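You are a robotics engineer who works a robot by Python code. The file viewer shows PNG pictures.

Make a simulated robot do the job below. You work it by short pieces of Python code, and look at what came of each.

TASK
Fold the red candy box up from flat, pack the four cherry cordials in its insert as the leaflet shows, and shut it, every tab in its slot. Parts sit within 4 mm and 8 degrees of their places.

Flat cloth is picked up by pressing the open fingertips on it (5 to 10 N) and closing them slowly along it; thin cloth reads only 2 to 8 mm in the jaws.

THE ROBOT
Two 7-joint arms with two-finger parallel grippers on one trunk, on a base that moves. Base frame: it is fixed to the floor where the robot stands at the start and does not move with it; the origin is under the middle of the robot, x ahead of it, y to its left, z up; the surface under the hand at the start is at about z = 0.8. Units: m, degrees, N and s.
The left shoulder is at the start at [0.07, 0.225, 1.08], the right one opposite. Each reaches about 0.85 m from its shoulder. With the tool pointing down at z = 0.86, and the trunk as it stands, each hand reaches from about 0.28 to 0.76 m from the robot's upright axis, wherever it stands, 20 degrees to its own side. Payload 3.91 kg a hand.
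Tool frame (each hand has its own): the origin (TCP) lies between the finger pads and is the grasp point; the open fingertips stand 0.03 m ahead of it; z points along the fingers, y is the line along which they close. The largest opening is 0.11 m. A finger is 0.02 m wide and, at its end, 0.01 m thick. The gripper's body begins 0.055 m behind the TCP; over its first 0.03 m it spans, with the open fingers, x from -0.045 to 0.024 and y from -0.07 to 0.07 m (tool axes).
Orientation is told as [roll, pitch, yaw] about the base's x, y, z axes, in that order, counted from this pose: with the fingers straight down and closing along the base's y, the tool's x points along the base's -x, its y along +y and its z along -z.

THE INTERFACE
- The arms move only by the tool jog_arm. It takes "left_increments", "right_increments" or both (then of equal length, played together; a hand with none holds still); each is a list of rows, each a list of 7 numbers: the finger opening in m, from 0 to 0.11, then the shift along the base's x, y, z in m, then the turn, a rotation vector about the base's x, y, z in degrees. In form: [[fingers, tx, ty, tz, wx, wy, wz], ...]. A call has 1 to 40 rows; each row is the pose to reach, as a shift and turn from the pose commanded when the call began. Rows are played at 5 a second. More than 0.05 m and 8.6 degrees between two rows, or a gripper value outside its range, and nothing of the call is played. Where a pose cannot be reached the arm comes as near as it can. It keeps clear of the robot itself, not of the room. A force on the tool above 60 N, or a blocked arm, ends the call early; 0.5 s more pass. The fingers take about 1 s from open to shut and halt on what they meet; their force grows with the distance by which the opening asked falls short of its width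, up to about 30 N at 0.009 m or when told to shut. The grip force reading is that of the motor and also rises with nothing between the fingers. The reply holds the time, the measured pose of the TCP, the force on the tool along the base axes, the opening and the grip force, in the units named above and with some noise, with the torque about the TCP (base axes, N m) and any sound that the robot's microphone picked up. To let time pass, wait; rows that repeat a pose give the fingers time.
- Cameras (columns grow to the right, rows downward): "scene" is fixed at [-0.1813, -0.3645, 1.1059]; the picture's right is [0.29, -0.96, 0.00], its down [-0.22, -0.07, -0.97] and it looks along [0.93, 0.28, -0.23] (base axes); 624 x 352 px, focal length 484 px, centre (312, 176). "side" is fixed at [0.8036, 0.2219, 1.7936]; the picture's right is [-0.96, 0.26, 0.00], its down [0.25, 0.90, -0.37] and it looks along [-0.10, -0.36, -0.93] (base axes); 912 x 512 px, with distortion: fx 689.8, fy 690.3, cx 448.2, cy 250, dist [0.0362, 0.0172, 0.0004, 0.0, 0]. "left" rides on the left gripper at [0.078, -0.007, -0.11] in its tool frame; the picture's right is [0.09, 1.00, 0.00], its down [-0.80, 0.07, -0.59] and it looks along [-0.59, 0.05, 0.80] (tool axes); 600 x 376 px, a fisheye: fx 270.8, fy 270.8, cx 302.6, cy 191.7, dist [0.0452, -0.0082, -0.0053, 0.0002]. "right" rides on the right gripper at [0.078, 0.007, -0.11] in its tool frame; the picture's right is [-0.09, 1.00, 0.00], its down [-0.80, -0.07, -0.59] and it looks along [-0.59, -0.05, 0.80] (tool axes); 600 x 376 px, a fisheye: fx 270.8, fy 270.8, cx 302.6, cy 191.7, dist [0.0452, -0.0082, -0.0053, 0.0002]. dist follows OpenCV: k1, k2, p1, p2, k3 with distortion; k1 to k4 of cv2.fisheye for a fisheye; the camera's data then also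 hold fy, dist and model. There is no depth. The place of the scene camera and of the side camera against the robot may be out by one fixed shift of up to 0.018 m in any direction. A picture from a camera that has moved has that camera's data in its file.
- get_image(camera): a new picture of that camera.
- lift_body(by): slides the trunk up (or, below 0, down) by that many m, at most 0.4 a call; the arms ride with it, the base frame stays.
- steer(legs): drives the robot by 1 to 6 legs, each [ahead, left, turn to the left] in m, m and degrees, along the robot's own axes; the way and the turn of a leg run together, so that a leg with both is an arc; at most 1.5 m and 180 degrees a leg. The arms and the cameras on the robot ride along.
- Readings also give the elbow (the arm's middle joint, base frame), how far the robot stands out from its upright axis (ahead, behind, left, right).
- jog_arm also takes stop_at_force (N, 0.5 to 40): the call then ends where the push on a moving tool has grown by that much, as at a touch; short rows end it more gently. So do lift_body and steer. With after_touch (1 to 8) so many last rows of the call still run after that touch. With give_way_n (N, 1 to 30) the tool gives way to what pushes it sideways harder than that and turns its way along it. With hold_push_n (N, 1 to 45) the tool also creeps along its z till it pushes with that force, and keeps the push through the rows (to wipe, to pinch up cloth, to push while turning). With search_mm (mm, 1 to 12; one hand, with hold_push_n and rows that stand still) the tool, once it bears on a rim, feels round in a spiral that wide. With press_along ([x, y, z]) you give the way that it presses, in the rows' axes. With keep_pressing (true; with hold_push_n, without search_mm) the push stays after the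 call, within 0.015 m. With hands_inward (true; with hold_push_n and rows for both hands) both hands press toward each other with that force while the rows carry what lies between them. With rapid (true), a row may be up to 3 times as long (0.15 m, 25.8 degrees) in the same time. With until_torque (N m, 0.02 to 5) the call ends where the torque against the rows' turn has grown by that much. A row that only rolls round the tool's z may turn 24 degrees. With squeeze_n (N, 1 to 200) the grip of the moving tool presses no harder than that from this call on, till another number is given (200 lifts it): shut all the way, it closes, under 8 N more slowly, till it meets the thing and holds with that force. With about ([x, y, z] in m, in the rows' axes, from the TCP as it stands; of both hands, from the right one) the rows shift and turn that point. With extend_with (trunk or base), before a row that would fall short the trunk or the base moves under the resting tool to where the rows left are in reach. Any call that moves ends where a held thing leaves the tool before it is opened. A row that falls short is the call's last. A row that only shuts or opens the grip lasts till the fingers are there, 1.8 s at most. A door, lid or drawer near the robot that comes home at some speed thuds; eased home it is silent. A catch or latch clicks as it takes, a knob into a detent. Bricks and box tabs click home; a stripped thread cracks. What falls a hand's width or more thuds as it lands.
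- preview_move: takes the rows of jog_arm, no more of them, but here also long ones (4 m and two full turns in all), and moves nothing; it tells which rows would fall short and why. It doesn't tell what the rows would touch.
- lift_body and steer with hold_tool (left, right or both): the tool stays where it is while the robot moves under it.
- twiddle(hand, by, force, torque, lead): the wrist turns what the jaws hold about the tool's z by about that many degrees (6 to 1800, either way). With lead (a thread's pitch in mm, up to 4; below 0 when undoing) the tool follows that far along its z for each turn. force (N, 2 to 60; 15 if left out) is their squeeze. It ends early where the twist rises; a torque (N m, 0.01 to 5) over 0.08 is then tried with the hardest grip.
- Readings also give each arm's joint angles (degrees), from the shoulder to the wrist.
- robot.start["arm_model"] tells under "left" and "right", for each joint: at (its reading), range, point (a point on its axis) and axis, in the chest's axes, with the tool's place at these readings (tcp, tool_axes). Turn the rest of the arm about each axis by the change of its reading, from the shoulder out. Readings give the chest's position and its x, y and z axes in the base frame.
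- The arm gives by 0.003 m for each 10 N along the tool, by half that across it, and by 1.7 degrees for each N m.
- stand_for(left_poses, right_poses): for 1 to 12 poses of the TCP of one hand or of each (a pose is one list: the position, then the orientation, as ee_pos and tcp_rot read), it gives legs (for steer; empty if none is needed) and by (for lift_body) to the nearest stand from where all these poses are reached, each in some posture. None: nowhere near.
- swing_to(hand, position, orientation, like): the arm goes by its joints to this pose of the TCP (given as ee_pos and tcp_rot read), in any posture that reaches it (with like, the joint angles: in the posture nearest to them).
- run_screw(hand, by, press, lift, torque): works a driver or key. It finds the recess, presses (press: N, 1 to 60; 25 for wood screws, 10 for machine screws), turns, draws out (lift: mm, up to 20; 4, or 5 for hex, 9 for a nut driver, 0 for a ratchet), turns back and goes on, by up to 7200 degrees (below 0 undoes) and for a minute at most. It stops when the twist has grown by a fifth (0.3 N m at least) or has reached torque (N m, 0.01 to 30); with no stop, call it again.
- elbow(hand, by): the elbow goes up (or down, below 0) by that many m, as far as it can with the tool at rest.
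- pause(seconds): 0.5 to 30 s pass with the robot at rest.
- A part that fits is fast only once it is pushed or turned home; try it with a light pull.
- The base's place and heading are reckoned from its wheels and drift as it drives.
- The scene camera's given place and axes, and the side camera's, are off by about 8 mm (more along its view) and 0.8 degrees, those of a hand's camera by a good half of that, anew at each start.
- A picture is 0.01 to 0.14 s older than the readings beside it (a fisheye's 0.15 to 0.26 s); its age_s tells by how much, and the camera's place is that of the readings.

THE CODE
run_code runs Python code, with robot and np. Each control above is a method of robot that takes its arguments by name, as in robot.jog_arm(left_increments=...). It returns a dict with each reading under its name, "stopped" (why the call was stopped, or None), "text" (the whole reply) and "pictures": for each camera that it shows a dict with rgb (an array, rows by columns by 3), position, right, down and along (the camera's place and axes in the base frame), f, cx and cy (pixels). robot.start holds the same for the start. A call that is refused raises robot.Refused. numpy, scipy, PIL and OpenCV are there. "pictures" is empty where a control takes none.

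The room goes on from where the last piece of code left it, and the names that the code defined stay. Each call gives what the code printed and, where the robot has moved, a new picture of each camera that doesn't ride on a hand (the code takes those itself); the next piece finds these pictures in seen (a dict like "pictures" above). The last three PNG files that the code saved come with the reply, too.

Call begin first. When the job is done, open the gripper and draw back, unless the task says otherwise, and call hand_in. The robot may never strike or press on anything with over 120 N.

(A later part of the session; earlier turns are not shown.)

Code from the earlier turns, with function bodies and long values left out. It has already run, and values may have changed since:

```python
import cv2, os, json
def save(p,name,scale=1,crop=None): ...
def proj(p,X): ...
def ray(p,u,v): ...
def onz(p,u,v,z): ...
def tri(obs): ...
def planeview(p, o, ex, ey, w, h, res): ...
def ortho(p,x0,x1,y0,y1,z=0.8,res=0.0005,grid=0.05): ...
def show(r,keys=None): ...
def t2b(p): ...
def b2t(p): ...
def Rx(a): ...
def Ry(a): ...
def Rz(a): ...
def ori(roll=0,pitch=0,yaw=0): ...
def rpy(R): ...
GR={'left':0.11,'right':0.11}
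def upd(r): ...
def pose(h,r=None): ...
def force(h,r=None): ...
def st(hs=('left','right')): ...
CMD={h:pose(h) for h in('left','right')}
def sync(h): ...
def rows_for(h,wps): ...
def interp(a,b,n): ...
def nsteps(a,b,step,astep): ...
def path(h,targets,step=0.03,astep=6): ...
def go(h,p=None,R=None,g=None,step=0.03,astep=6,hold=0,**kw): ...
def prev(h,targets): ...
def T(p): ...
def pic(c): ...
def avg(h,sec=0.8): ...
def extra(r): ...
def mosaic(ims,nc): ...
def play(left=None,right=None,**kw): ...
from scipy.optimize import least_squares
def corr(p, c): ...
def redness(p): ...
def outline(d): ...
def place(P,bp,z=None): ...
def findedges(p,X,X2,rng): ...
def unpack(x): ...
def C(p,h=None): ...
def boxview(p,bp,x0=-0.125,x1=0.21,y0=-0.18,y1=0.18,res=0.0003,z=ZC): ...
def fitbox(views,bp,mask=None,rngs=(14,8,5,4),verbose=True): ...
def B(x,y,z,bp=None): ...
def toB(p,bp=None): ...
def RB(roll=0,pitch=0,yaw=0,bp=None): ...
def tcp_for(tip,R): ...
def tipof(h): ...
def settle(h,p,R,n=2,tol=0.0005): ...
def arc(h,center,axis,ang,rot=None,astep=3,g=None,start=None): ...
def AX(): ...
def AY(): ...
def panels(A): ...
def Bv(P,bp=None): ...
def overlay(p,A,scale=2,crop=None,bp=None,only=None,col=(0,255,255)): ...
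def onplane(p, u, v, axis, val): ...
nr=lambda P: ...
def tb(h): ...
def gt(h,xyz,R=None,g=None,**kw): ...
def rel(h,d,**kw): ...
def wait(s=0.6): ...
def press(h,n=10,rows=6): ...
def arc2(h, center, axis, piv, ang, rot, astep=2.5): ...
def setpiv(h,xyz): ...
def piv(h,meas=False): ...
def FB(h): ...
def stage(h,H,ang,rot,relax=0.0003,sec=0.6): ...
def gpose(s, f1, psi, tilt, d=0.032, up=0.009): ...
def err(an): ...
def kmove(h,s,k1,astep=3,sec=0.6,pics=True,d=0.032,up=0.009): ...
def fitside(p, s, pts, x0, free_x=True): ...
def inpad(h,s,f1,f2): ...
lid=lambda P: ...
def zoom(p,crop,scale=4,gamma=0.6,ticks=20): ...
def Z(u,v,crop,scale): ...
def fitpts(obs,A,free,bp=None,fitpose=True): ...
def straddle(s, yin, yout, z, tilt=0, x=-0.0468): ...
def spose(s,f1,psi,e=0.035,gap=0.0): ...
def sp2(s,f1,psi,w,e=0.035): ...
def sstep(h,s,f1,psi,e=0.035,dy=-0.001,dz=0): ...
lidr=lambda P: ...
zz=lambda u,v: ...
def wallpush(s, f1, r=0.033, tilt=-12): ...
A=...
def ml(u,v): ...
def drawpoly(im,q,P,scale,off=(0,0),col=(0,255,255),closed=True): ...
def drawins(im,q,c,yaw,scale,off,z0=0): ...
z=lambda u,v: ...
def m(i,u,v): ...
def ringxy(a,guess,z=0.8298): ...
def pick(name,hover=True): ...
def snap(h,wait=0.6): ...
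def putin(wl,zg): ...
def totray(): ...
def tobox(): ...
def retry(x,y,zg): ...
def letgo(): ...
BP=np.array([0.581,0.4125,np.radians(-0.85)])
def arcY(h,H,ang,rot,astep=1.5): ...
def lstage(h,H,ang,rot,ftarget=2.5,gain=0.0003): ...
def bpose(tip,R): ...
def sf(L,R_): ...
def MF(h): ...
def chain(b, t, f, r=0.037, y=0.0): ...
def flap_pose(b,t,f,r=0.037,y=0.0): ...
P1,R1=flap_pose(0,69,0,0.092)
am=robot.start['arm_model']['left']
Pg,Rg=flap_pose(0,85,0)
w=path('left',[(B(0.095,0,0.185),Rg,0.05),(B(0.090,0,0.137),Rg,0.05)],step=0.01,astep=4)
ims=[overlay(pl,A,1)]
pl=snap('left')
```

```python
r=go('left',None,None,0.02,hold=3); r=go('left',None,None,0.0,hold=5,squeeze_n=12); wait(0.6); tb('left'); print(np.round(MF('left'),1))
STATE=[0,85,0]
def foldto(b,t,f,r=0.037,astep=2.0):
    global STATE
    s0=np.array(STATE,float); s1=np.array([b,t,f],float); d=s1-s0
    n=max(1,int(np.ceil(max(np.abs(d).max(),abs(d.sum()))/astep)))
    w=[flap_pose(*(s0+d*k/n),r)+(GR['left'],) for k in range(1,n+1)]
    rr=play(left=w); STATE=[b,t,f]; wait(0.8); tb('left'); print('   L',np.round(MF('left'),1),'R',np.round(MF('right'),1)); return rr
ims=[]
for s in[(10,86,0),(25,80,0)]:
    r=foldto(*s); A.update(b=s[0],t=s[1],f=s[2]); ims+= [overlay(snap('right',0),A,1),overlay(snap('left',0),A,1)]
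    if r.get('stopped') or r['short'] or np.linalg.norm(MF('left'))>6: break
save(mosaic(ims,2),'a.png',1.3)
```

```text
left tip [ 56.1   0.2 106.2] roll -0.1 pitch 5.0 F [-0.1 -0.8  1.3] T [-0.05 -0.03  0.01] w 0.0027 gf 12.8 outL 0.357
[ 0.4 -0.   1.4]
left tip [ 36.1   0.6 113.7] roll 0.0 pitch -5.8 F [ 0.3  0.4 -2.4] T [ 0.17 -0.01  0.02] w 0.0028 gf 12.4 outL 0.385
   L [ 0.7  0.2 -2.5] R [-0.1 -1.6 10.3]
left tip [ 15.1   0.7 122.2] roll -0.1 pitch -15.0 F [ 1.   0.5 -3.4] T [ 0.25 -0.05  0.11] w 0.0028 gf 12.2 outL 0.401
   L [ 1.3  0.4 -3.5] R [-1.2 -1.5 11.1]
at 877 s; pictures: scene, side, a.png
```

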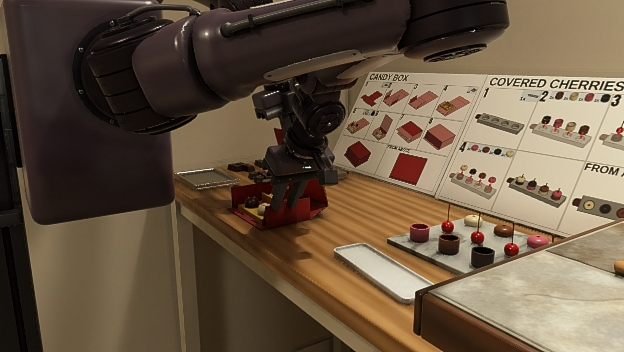

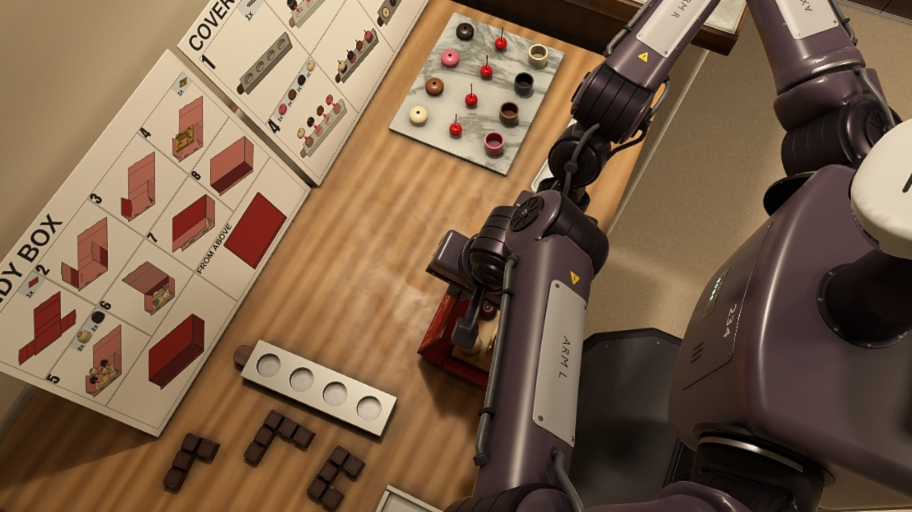

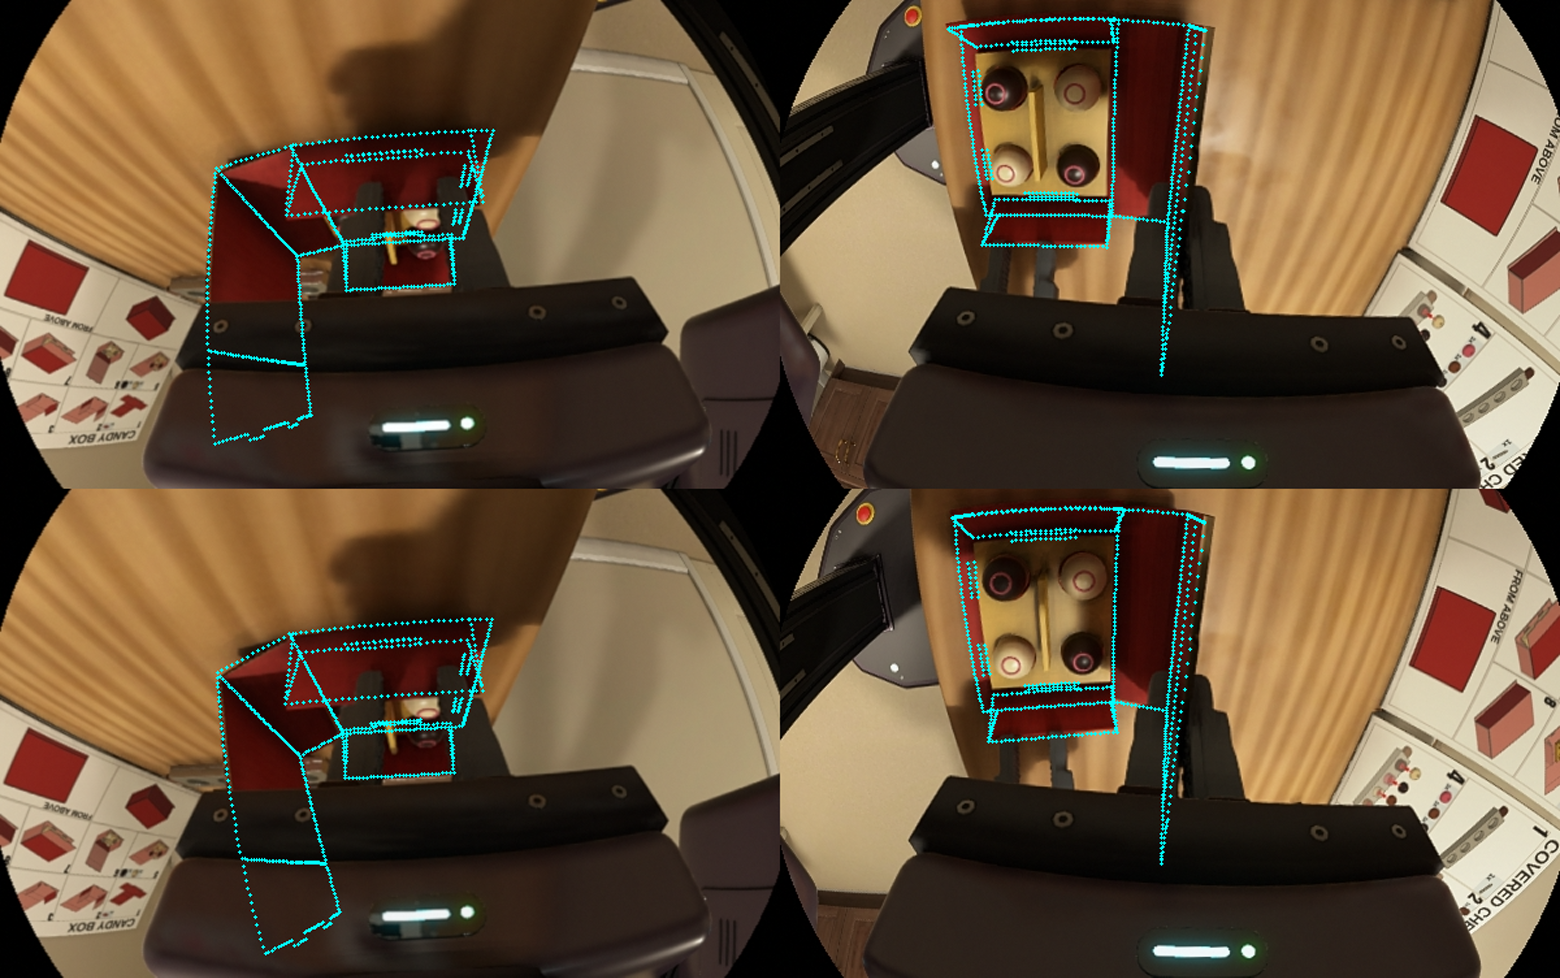

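```python
ims=[]
for s in[(45,68,-2),(64,56,-7)]:
    r=foldto(*s); A.update(b=s[0],t=s[1],f=s[2]); ims+= [overlay(snap('right',0),A,1),overlay(snap('left',0),A,1)]
    if r.get('stopped') or r['short'] or np.linalg.norm(MF('left'))>7: break
save(mosaic(ims,2),'a.png',1.3); save(zoom(pic('scene'),(200,90,400,240),5,0.7),'b.png'); st('left')
```

```text
left tip [ -6.3   1.7 130.2] roll -0.1 pitch -20.9 F [ 2.7 -0.3 -4.3] T [0.07 0.02 0.25] w 0.0028 gf 13.2 outL 0.405
   L [ 2.  -0.8 -4.2] R [-2.3  0.5 10.5]
left tip [-29.6   0.9 132.1] roll -0.2 pitch -23.1 F [ 2.5 -0.6 -4.8] T [ 0.13 -0.09  0.28] w 0.0028 gf 12.5 outL 0.407
   L [ 2.8 -1.1 -4.5] R [-2.1  0.4 10. ]
left p [0.5397 0.4141 0.9602] rpy [ 23.1  -0.3 -90.6] F [ 2.5 -0.6 -4.8] T [ 0.13 -0.09  0.28] w 0.0028 gf 12.5 elb [0.42 0.69 1.3 ] q [142, 26, -108, 135, -68, 15, 108]
at 884 s; pictures: scene, side, a.png, b.png
```

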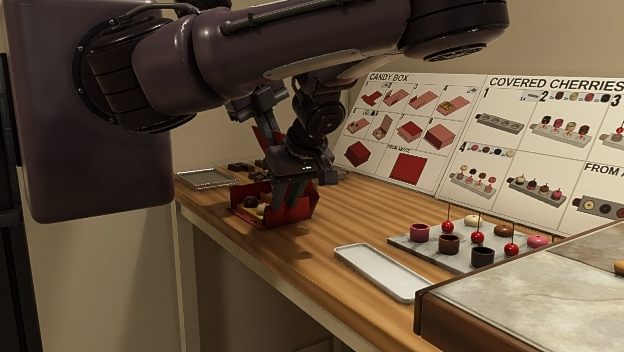

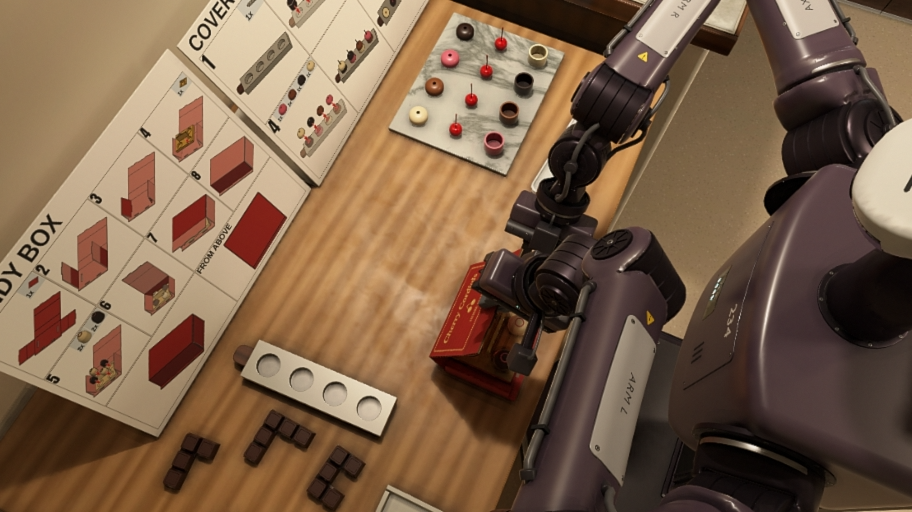

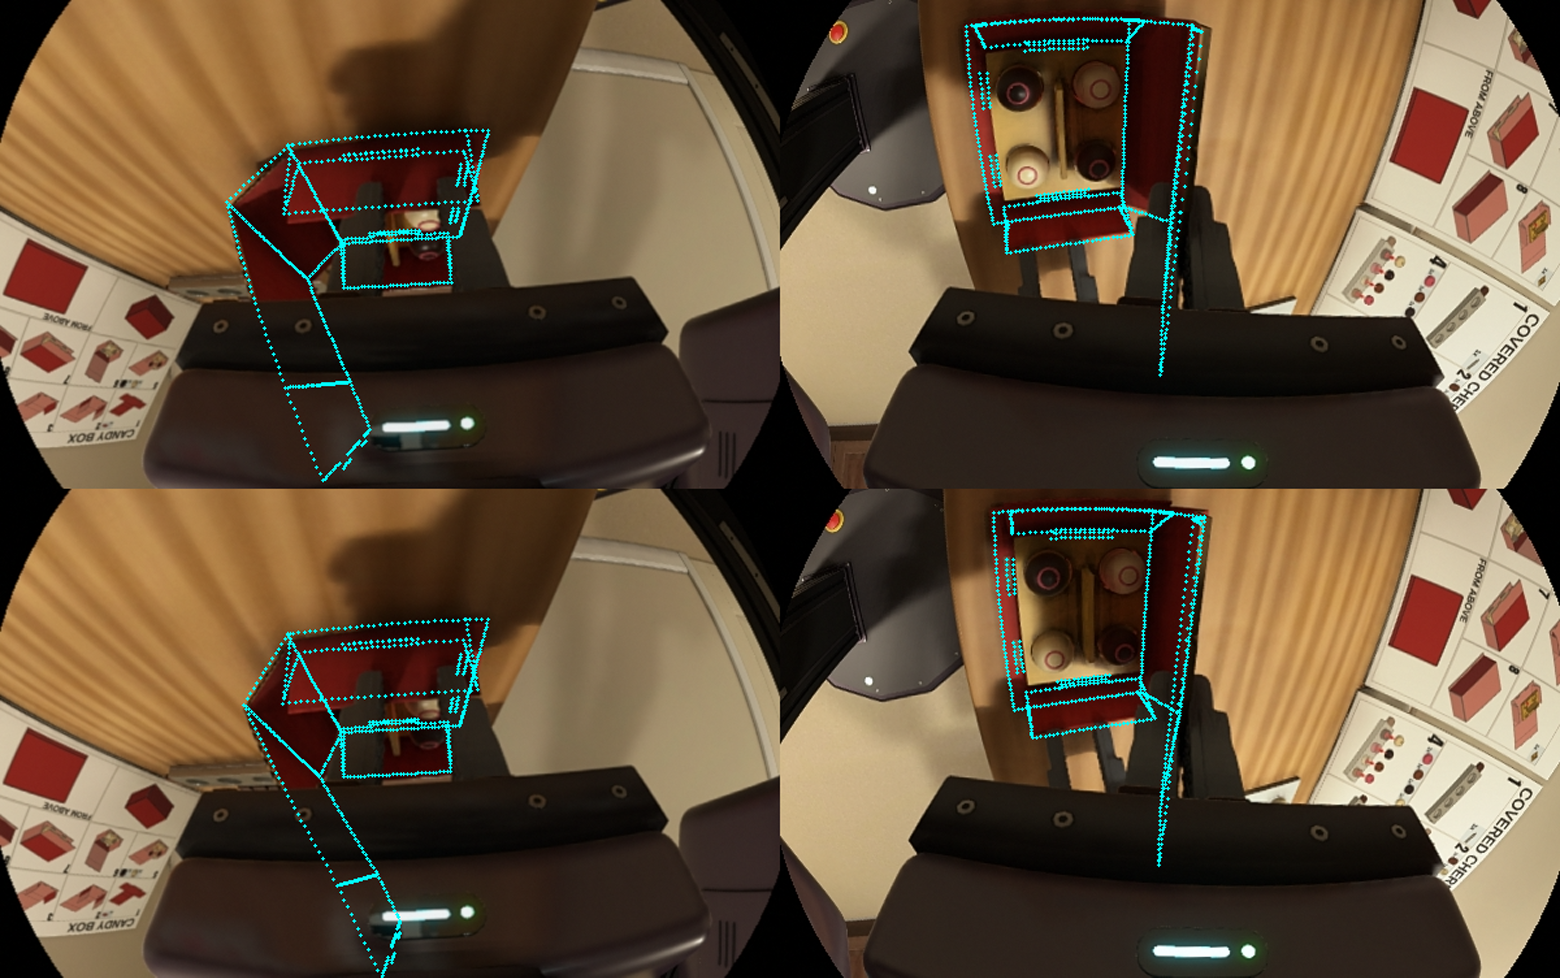

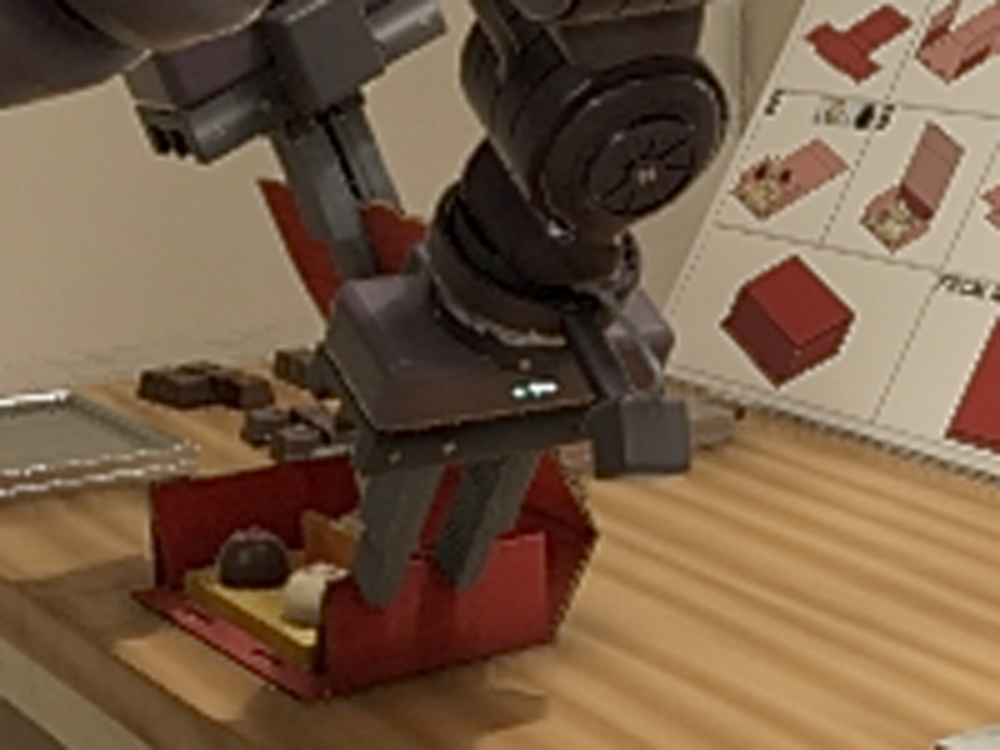

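```python
for s in[(50,62,-3),(40,67,0)]:
    r=foldto(*s)
if MF('left')[2]<-1.0: r=foldto(33,69,0)
r=go('left',None,None,0.045,hold=5); wait(0.6); tb('left')
P,R=CMD['left']; r=go('left',P-R[:,2]*0.055,step=0.015); wait(0.5)
A.update(b=STATE[0],t=69,f=0); pr=snap('right',0); pl=snap('left',0)
save(mosaic([overlay(pr,A,2),overlay(pl,A,2)],1),'a.png'); save(zoom(pic('scene'),(200,90,400,240),5,0.7),'b.png'); tb('right')
```

```text
left tip [ -8.8   1.  133.7] roll -0.2 pitch -19.0 F [ 1.1  0.7 -0.3] T [ 0.04 -0.05  0.06] w 0.0028 gf 12.9 outL 0.409
   L [ 0.2  0.8 -0.2] R [-0.4 -0.8 10.4]
left tip [  5.2   1.1 130.8] roll -0.2 pitch -17.1 F [-0.7  0.8  0.8] T [-0.08  0.02  0.04] w 0.0028 gf 13.5 outL 0.406
   L [-0.4  1.   1. ] R [-0.2 -0.7 10.5]
left tip [  5.    1.3 130.9] roll -0.3 pitch -16.8 F [-0.5 -0.4 -0.3] T [0.   0.03 0.01] w 0.0444 gf 0.0 outL 0.406
right tip [-62.  -75.6  39.9] roll 32.9 pitch -0.1 F [-0.8 -0.9 10.1] T [0.23 0.11 0.02] w 0.0239 gf 0.1 outL 0.411
at 894 s; pictures: scene, side, a.png, b.png
```

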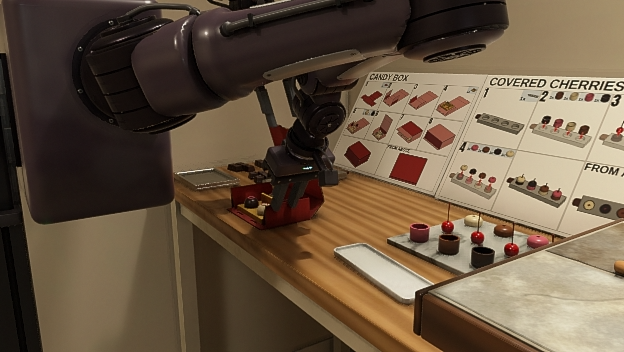

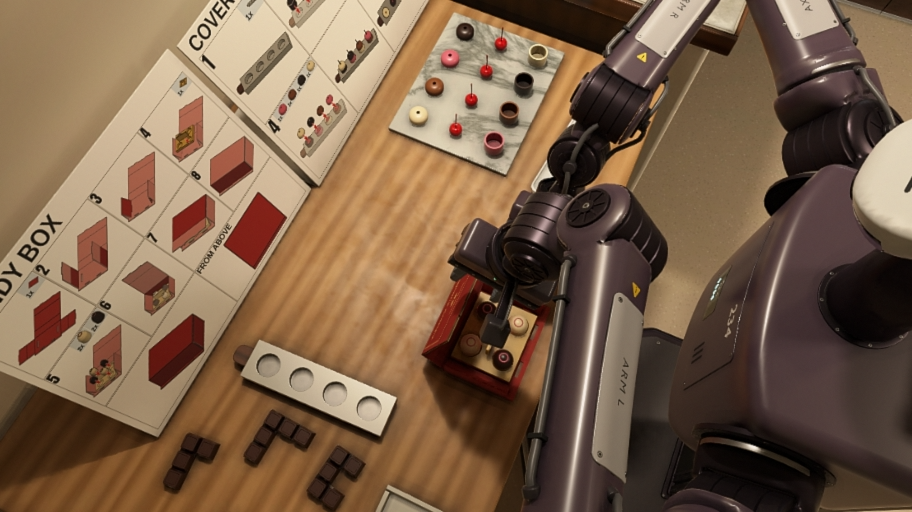

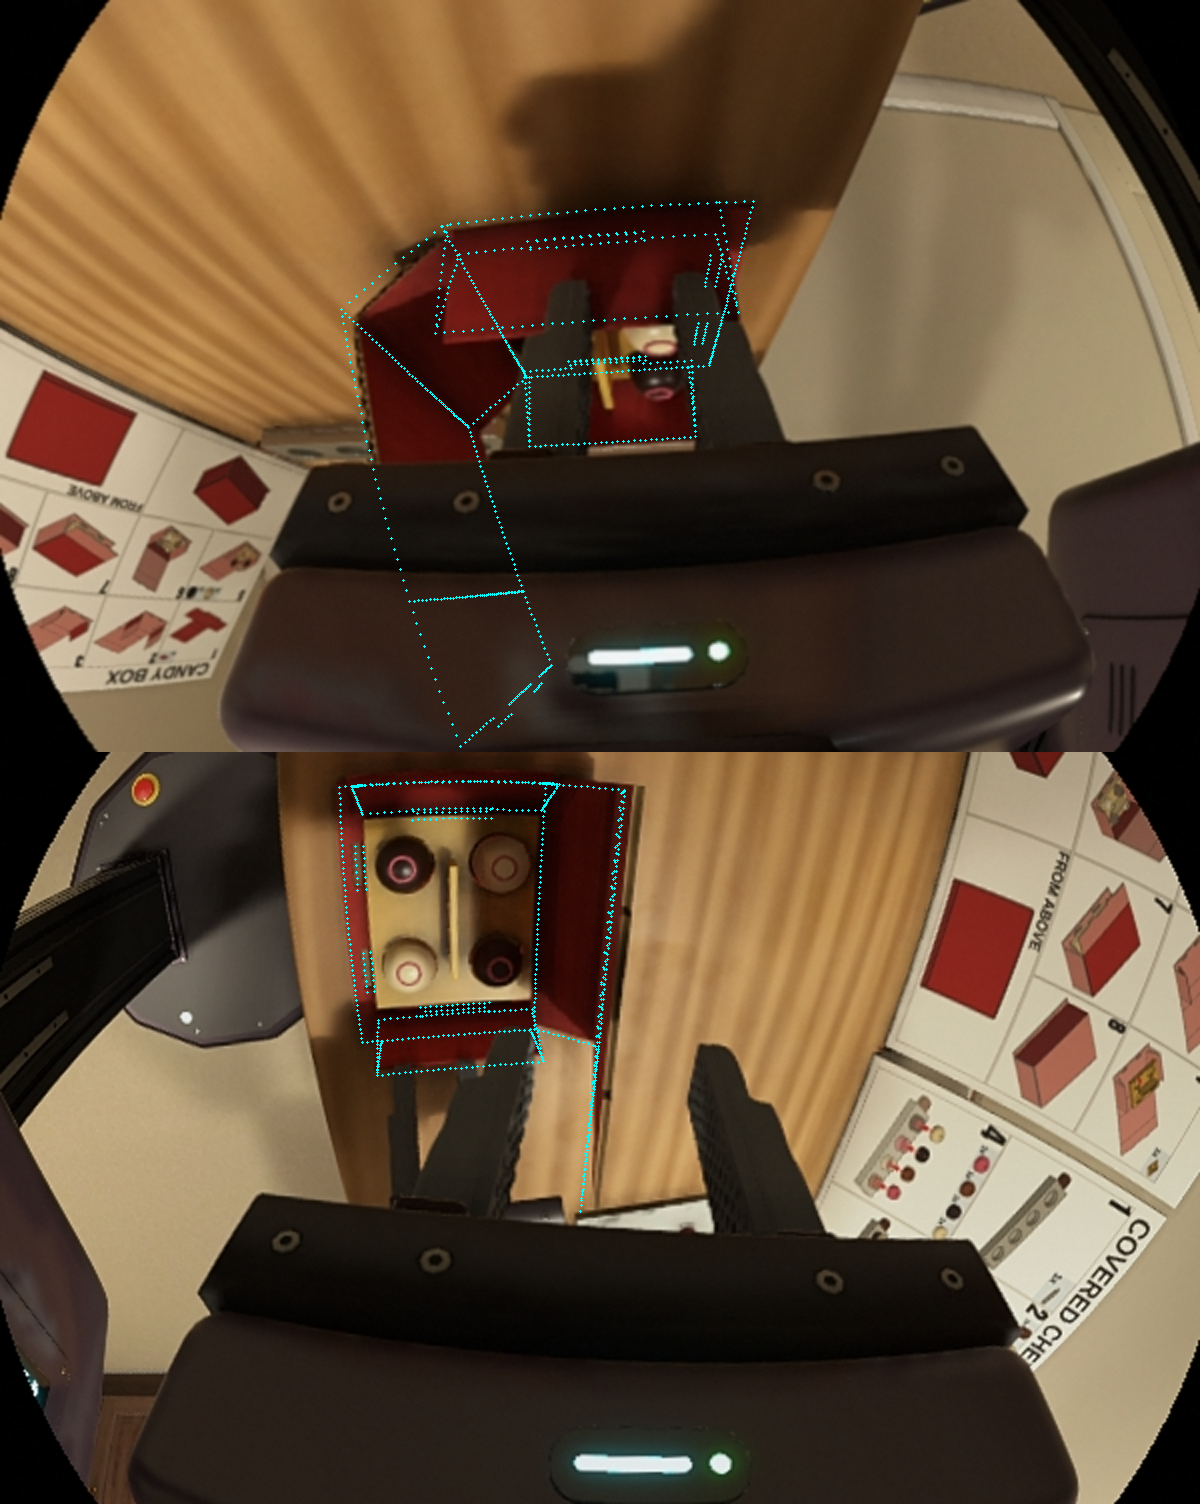

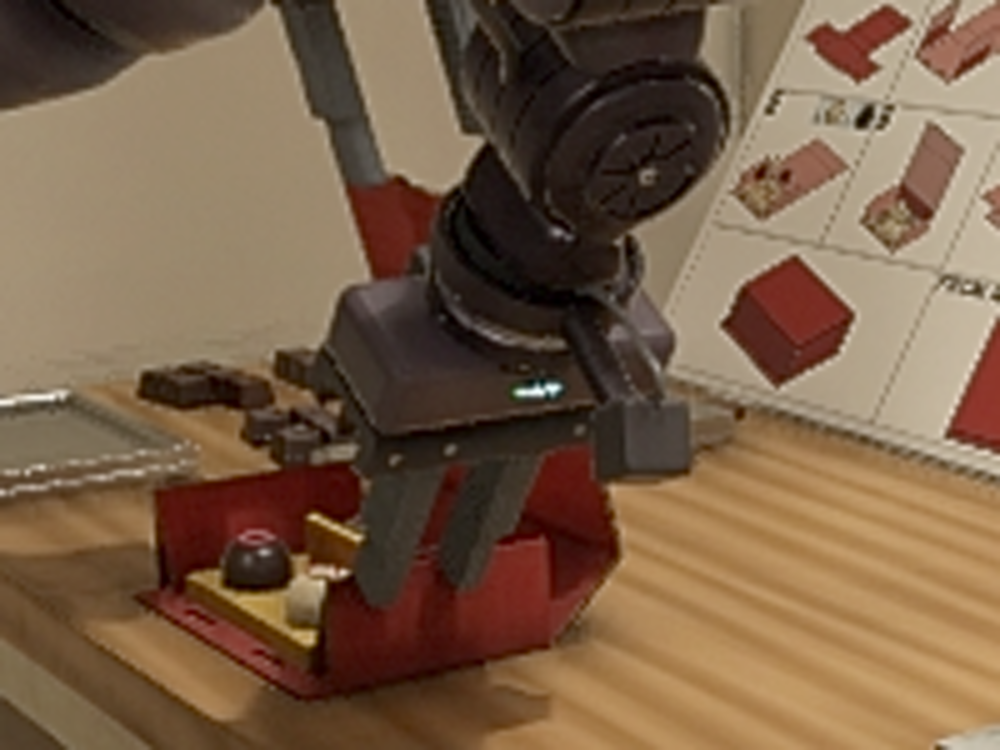

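```python
Rl=RB(-12,22,-90)
tg=[(tcp_for(B(0.03,0,0.20),RB(0,0,-90)),RB(0,0,-90),0.0),(tcp_for(B(0.085,0,0.14),RB(-5,5,-90)),RB(-5,5,-90),0.0),(tcp_for(B(0.075,-0.01,0.06),RB(-12,15,-90)),RB(-12,15,-90),0.0),(tcp_for(B(0.062,-0.03,0.022),Rl),Rl,0.0),(tcp_for(B(0.012,-0.03,0.034),Rl),Rl,0.0)]
r=prev('left',tg)
r=play(left=path('left',tg[:3],step=0.02)); tb('left')
r=rel('right',[0,-0.004,0.02],step=0.005); tb('right')
pr=snap('right'); pl=snap('left',0); A.update(b=45,t=62,f=0)
save(zoom(pr,(160,80,400,240),5,0.55),'a.png'); save(zoom(pl,(100,0,400,240),4,0.55),'b.png')
```

```text
preview: every row is in reach
left tip [74.2 -9.2 58.1] roll -12.3 pitch 15.2 F [ 0.2  0.2 -0.3] T [-0.01 -0.03  0.  ] w 0.0 gf 23.6 outL 0.376
right tip [-62.5 -80.   55.2] roll 32.2 pitch -0.1 F [-1.2 -0.4  0.1] T [-0.01  0.02 -0.02] w 0.0239 gf 0.0 outL 0.377
at 899 s; pictures: scene, side, a.png, b.png
```

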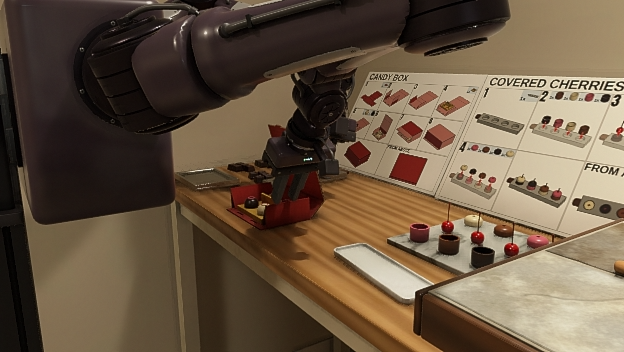

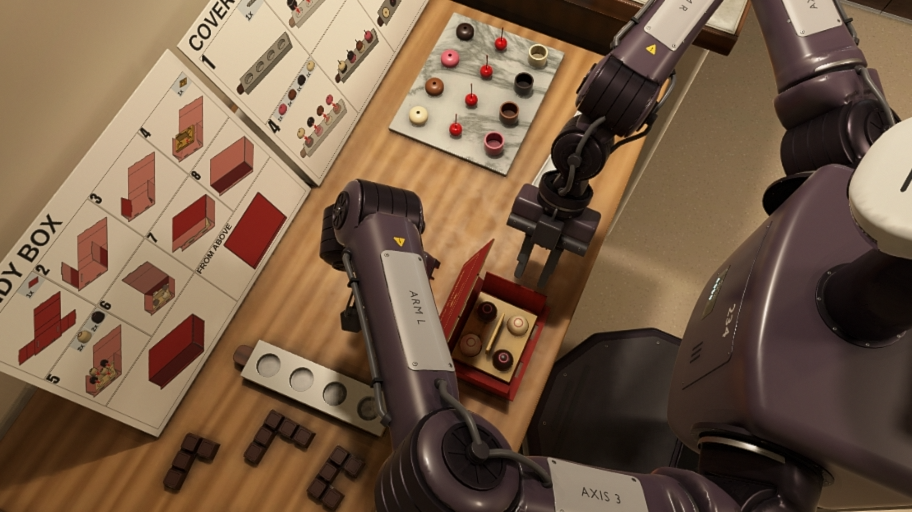

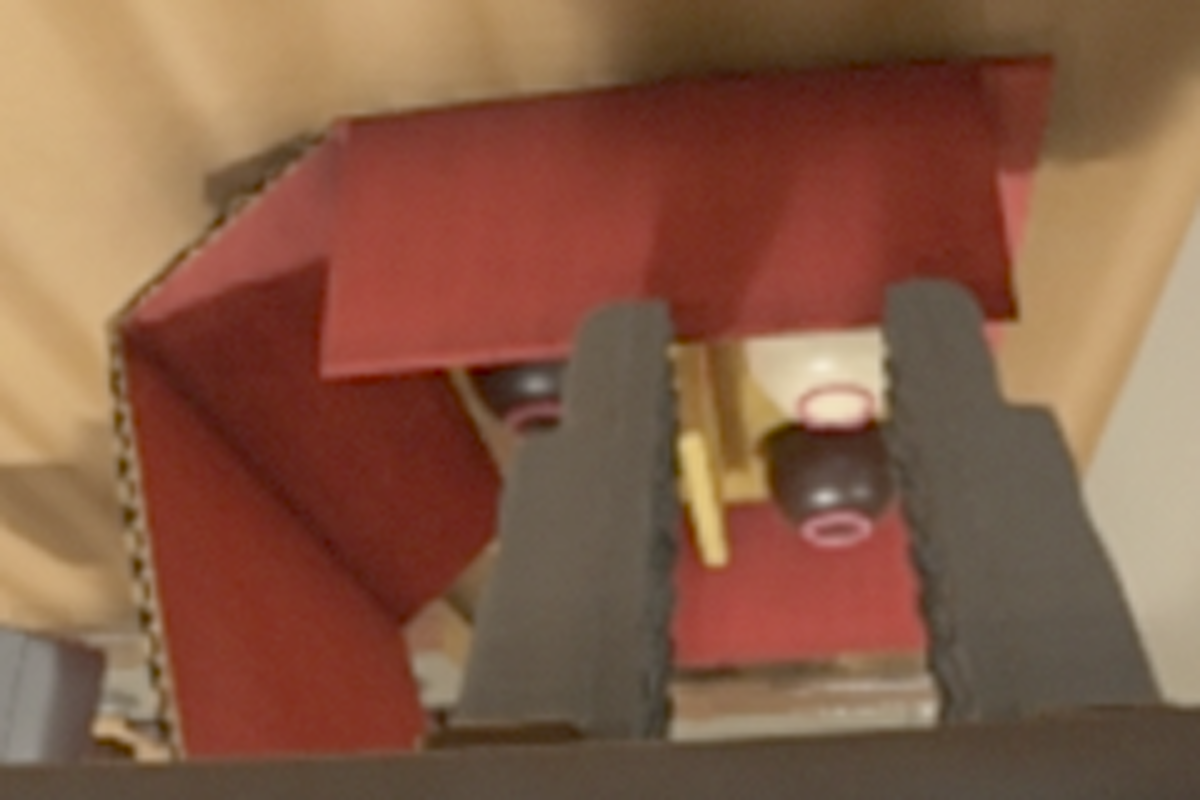

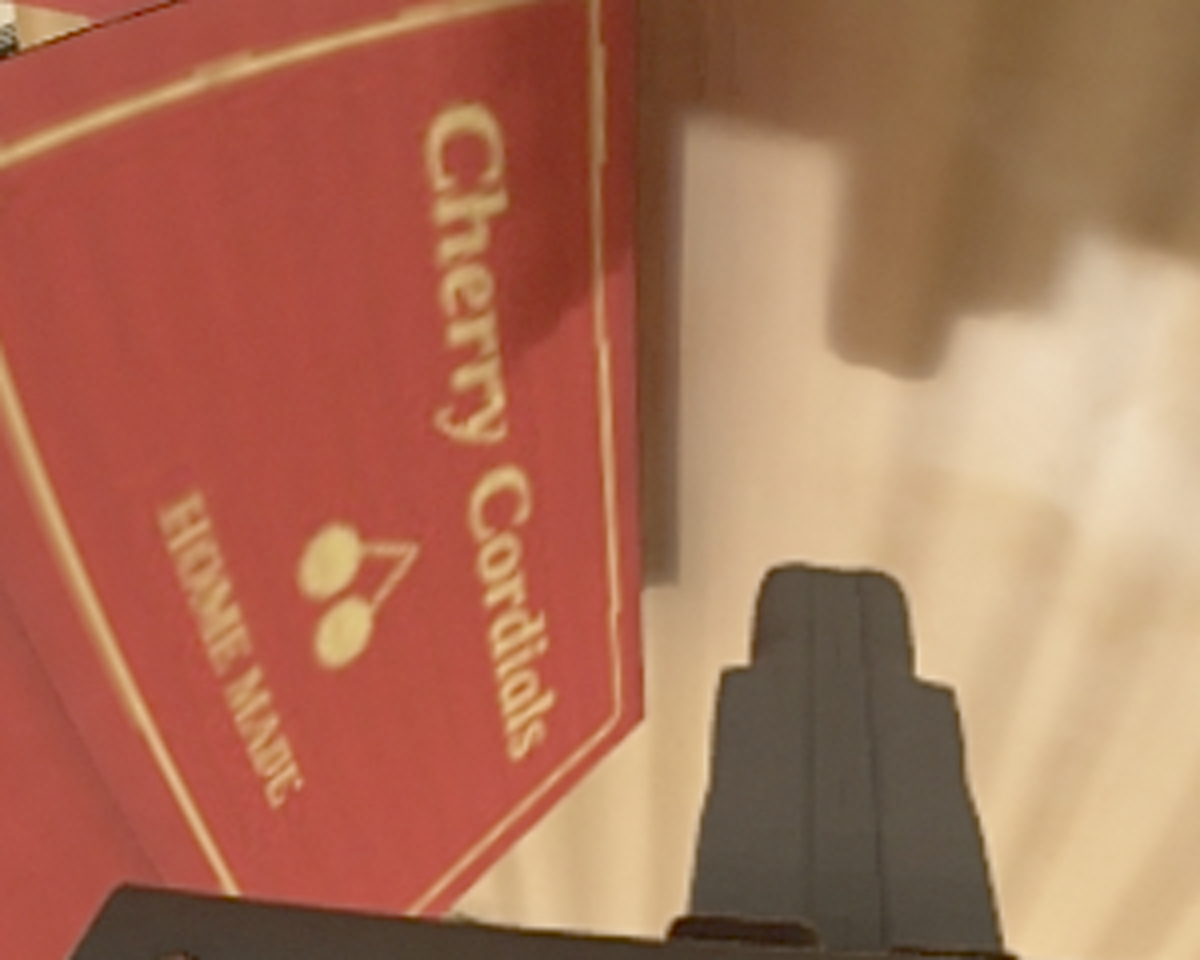

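```python
def zp(u,v,crop,s): return (crop[0]+(u+0.5)/s-0.5,crop[1]+(v+0.5)/s-0.5)
c1=(160,80); c2=(100,0)
obs=[(pr,[-.1055,-.0745,0.0],0,zp(1052,57,c1,5)),(pr,[0.0,-.0745,0.0],0,zp(347,120,c1,5)),(pr,'r1',1,zp(322,377,c1,5)),(pr,'r1',2,zp(1016,319,c1,5)),(pr,'b',2,zp(125,325,c1,5)),(pr,'b',1,zp(402,622,c1,5)),(pl,'b',2,zp(645,717,c2,4))]
def fitpts2(obs,A,free,bp=None):
    bp=np.array(BP if bp is None else bp,float)
    def un(v):
        A2=dict(A); A2.update(dict(zip(free,v[3:]))); return bp+v[:3]*[.001,.001,np.pi/180],A2
    def f(v):
        b2,A2=un(v); P=panels(A2); o=[]
        for p,n,i,(u,w) in obs:
            q=C(p) if 'hand' in p else p
            o.append(proj(q,Bv(P[n][i] if isinstance(n,str) else np.array(n),b2))-[u,w])
        return np.concatenate(o+[v[:3]*0.03])
    o=least_squares(f,[0,0,0]+[A.get(k,0) for k in free],loss='soft_l1'); b2,A2=un(o.x)
    print('dpose',np.round(o.x[:3],1),{k:round(float(v),1) for k,v in A2.items()},'res',np.round(o.fun[:-3],1)); return b2,A2
b2,A2=fitpts2(obs,A,['b','r1'])
save(overlay(pr,A2,2,bp=b2),'a.png'); save(overlay(pl,A2,2,bp=b2),'b.png'); print(b2,np.degrees(b2[2]))
```

```text
dpose [-0.3  6.7  0.8] {'l1': 90.0, 'l2': 159.0, 'r1': 92.7, 'r2': 159.0, 'b': 42.9, 't': 62.0, 'f': 0.0} res [-0.7  0.1  1.5 -0.5  2.  -0.9 -0.8 -0.2 -1.4  0.1  0.2  1.5  0.  -0.2]
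[ 0.58068989  0.41923343 -0.00154426] -0.08847938300615968
at 899 s; pictures: a.png, b.png
```

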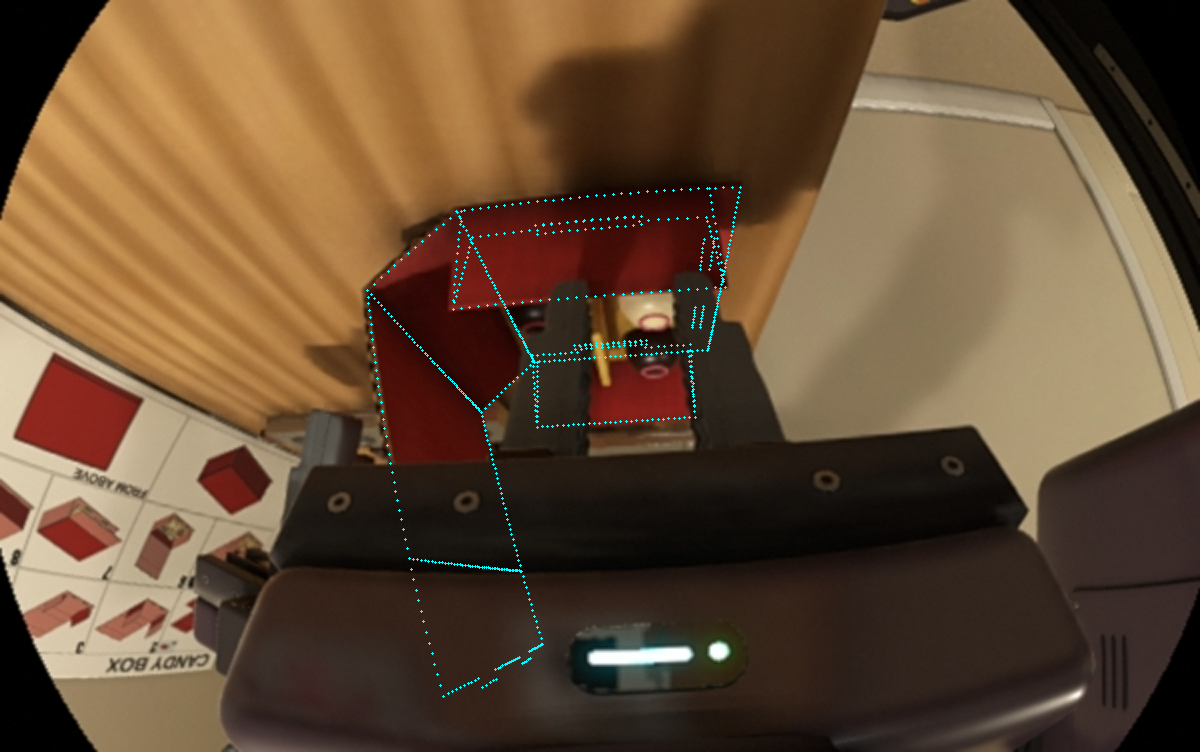

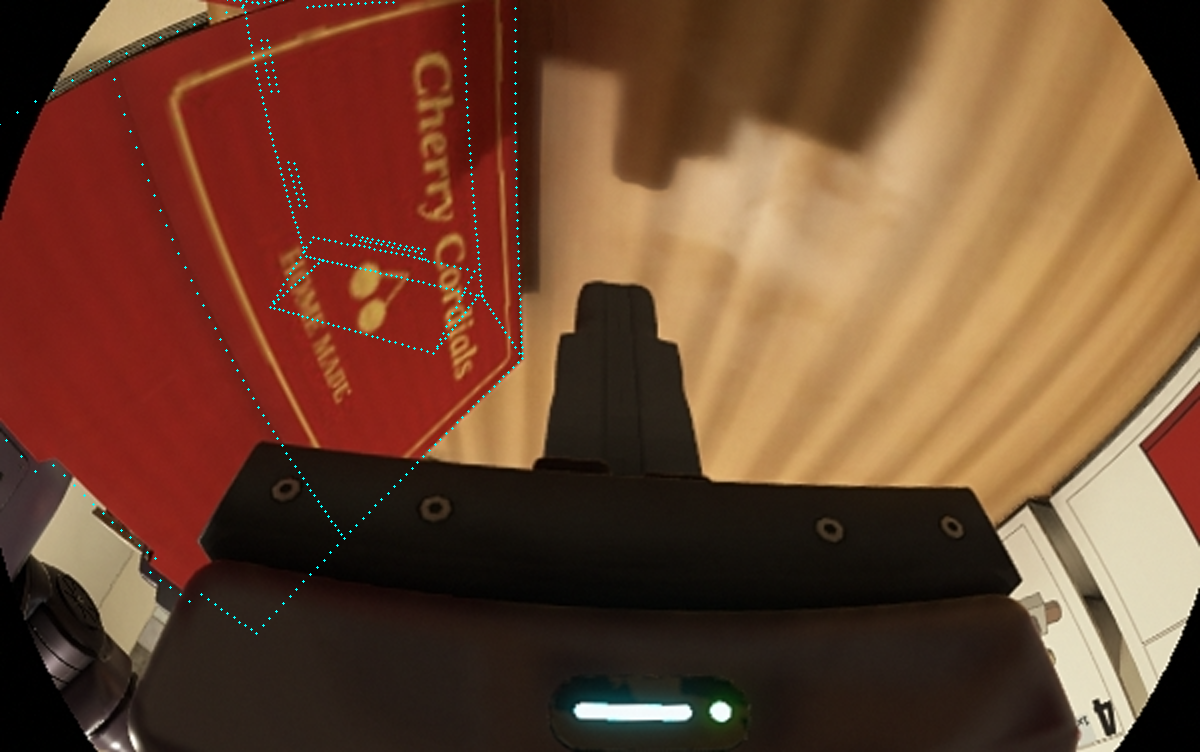

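```python
BP=b2.copy(); BP[1]-=0.0005; A=A2
Rr=RB(31,0,90)
r=gt('right',(-0.071,-0.0745,0.054),Rr,0.012,step=0.005,hold=3); settle('right',*CMD['right'])
r=gt('right',(-0.071,-0.0745,0.038),step=0.001,stop_at_force=2.5); wait(0.6); tb('right')
r=press('right',13,rows=10); wait(0.8); tb('right'); print(np.round(MF('right'),1))
Rl=RB(-12,22,-90)
r=gt('left',(0.058,-0.035,0.020),Rl,step=0.01); wait(0.6); tb('left')
pr=snap('right',0); save(overlay(pr,A,2),'a.png'); save(zoom(pic('scene'),(200,90,400,240),5,0.7),'b.png')
```

```text
STOPPED: stopped in row 10 (right hand): the force on the tool changed by as much as was asked; the commanded pose now 
right tip [-70.4 -74.4  44. ] roll 31.0 pitch 0.0 F [-0.  -0.1  1. ] T [0.   0.01 0.02] w 0.0111 gf 0.1 outL 0.377
right tip [-71.3 -73.7  44.1] roll 31.4 pitch -0.1 F [-2.2 -1.4 12.4] T [0.13 0.1  0.02] w 0.0112 gf 0.2 outL 0.376
[-2.  -1.5 12.7]
left tip [ 57.7 -34.1  19.2] roll -12.9 pitch 21.8 F [-1.1 -0.3 -0.2] T [ 0.02 -0.01  0.02] w 0.0 gf 23.5 outL 0.356
at 911 s; pictures: scene, side, a.png, b.png
```

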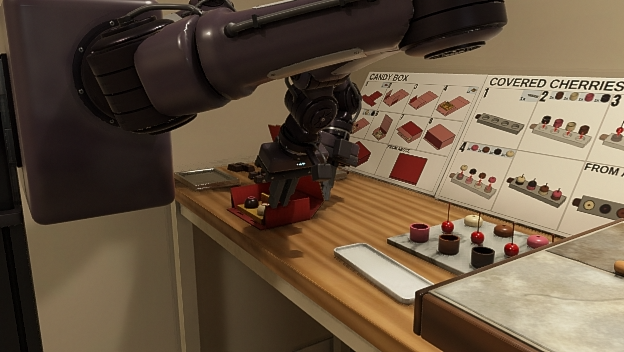

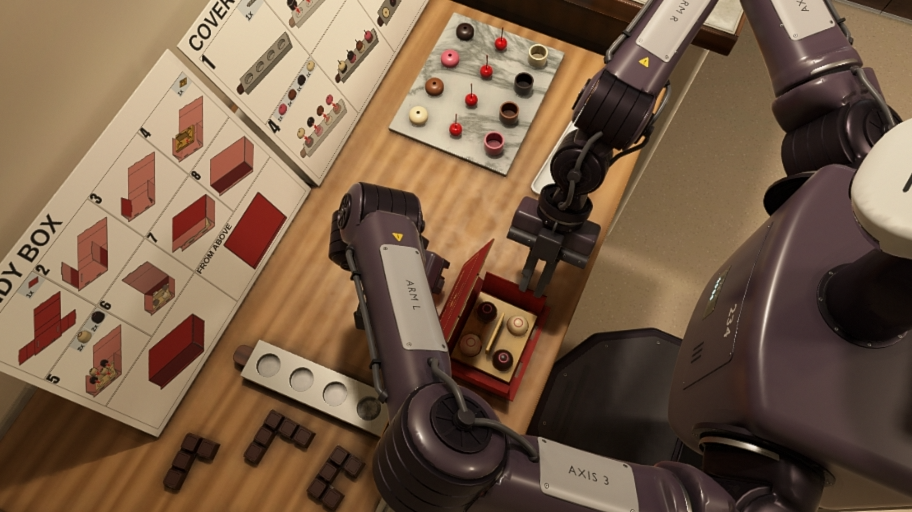

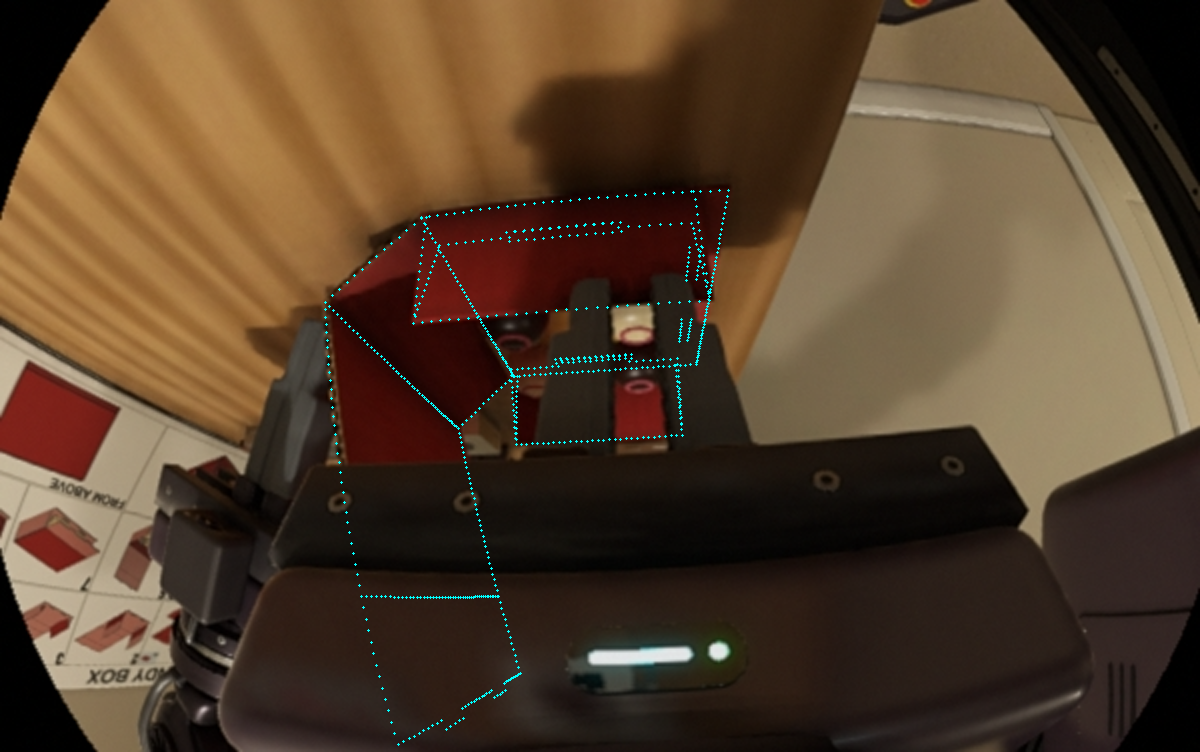

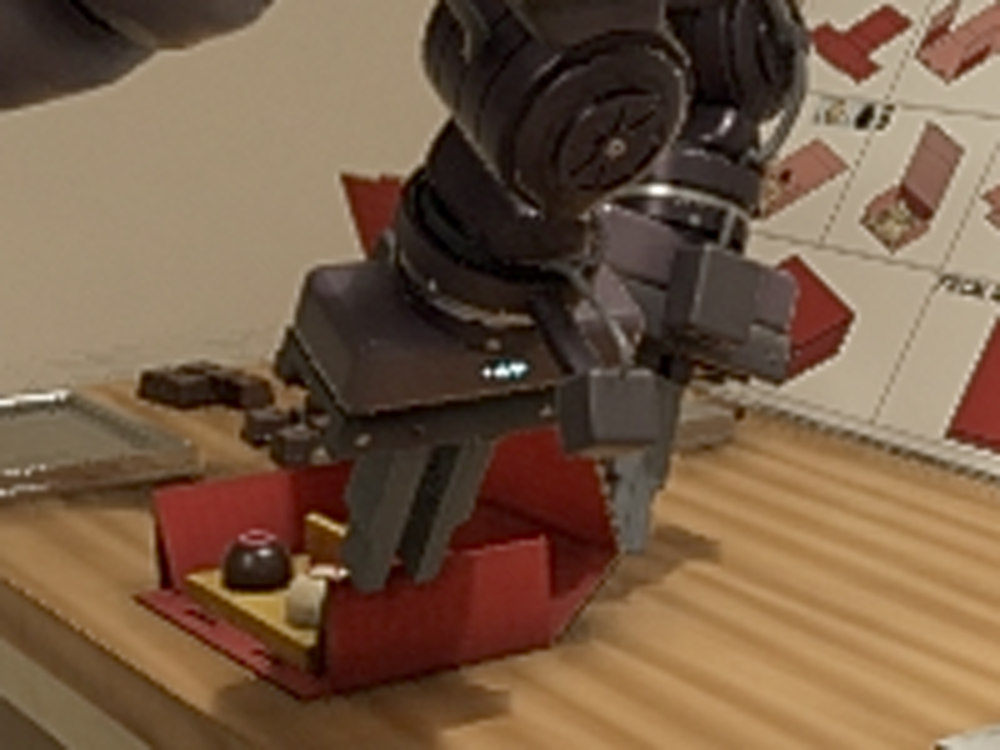

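```python
ims=[]
gt('left',(0.046,-0.035,0.018),step=0.004)
for tgt,bb in [((0.034,-0.035,0.0235),55),((0.025,-0.035,0.029),68),((0.018,-0.035,0.0335),81)]:
    r=gt('left',tgt,step=0.002); wait(0.7); tb('left'); print('   L',np.round(MF('left'),1),'R',np.round(MF('right'),1))
    p=snap('right',0); A.update(b=bb); ims.append(overlay(p,A,2,(120,60,420,248)))
    if r.get('stopped') or r['short'] or np.linalg.norm(MF('left'))>8: break
ims.append(cv2.resize(zoom(pic('scene'),(200,110,400,235),3,0.8),(600,376)))
save(mosaic(ims,2),'a.png'); tb('right')
```

```text
left tip [ 36.4 -34.5  22.5] roll -12.9 pitch 21.6 F [5.  2.  0.9] T [-0.01 -0.08  0.07] w 0.0 gf 23.4 outL 0.373
   L [4.8 1.7 0.9] R [-1.7 -1.9 12.9]
left tip [ 27.6 -34.8  28.4] roll -12.4 pitch 21.7 F [4.  0.7 0. ] T [ 0.01 -0.09  0.  ] w 0.0 gf 23.7 outL 0.378
   L [4.6 1.1 0.6] R [-2.8 -2.  13.7]
left tip [ 19.4 -34.5  31.3] roll -12.3 pitch 21.7 F [ 3.8  0.6 -1.5] T [ 0.06 -0.12 -0.06] w 0.0 gf 23.3 outL 0.382
   L [ 4.4  1.3 -2.2] R [-2.5 -2.  13.2]
right tip [-71.4 -73.6  43.9] roll 31.5 pitch -0.2 F [-2.3 -2.9 13.2] T [0.1  0.13 0.07] w 0.0112 gf 0.1 outL 0.382
at 919 s; pictures: scene, side, a.png
```

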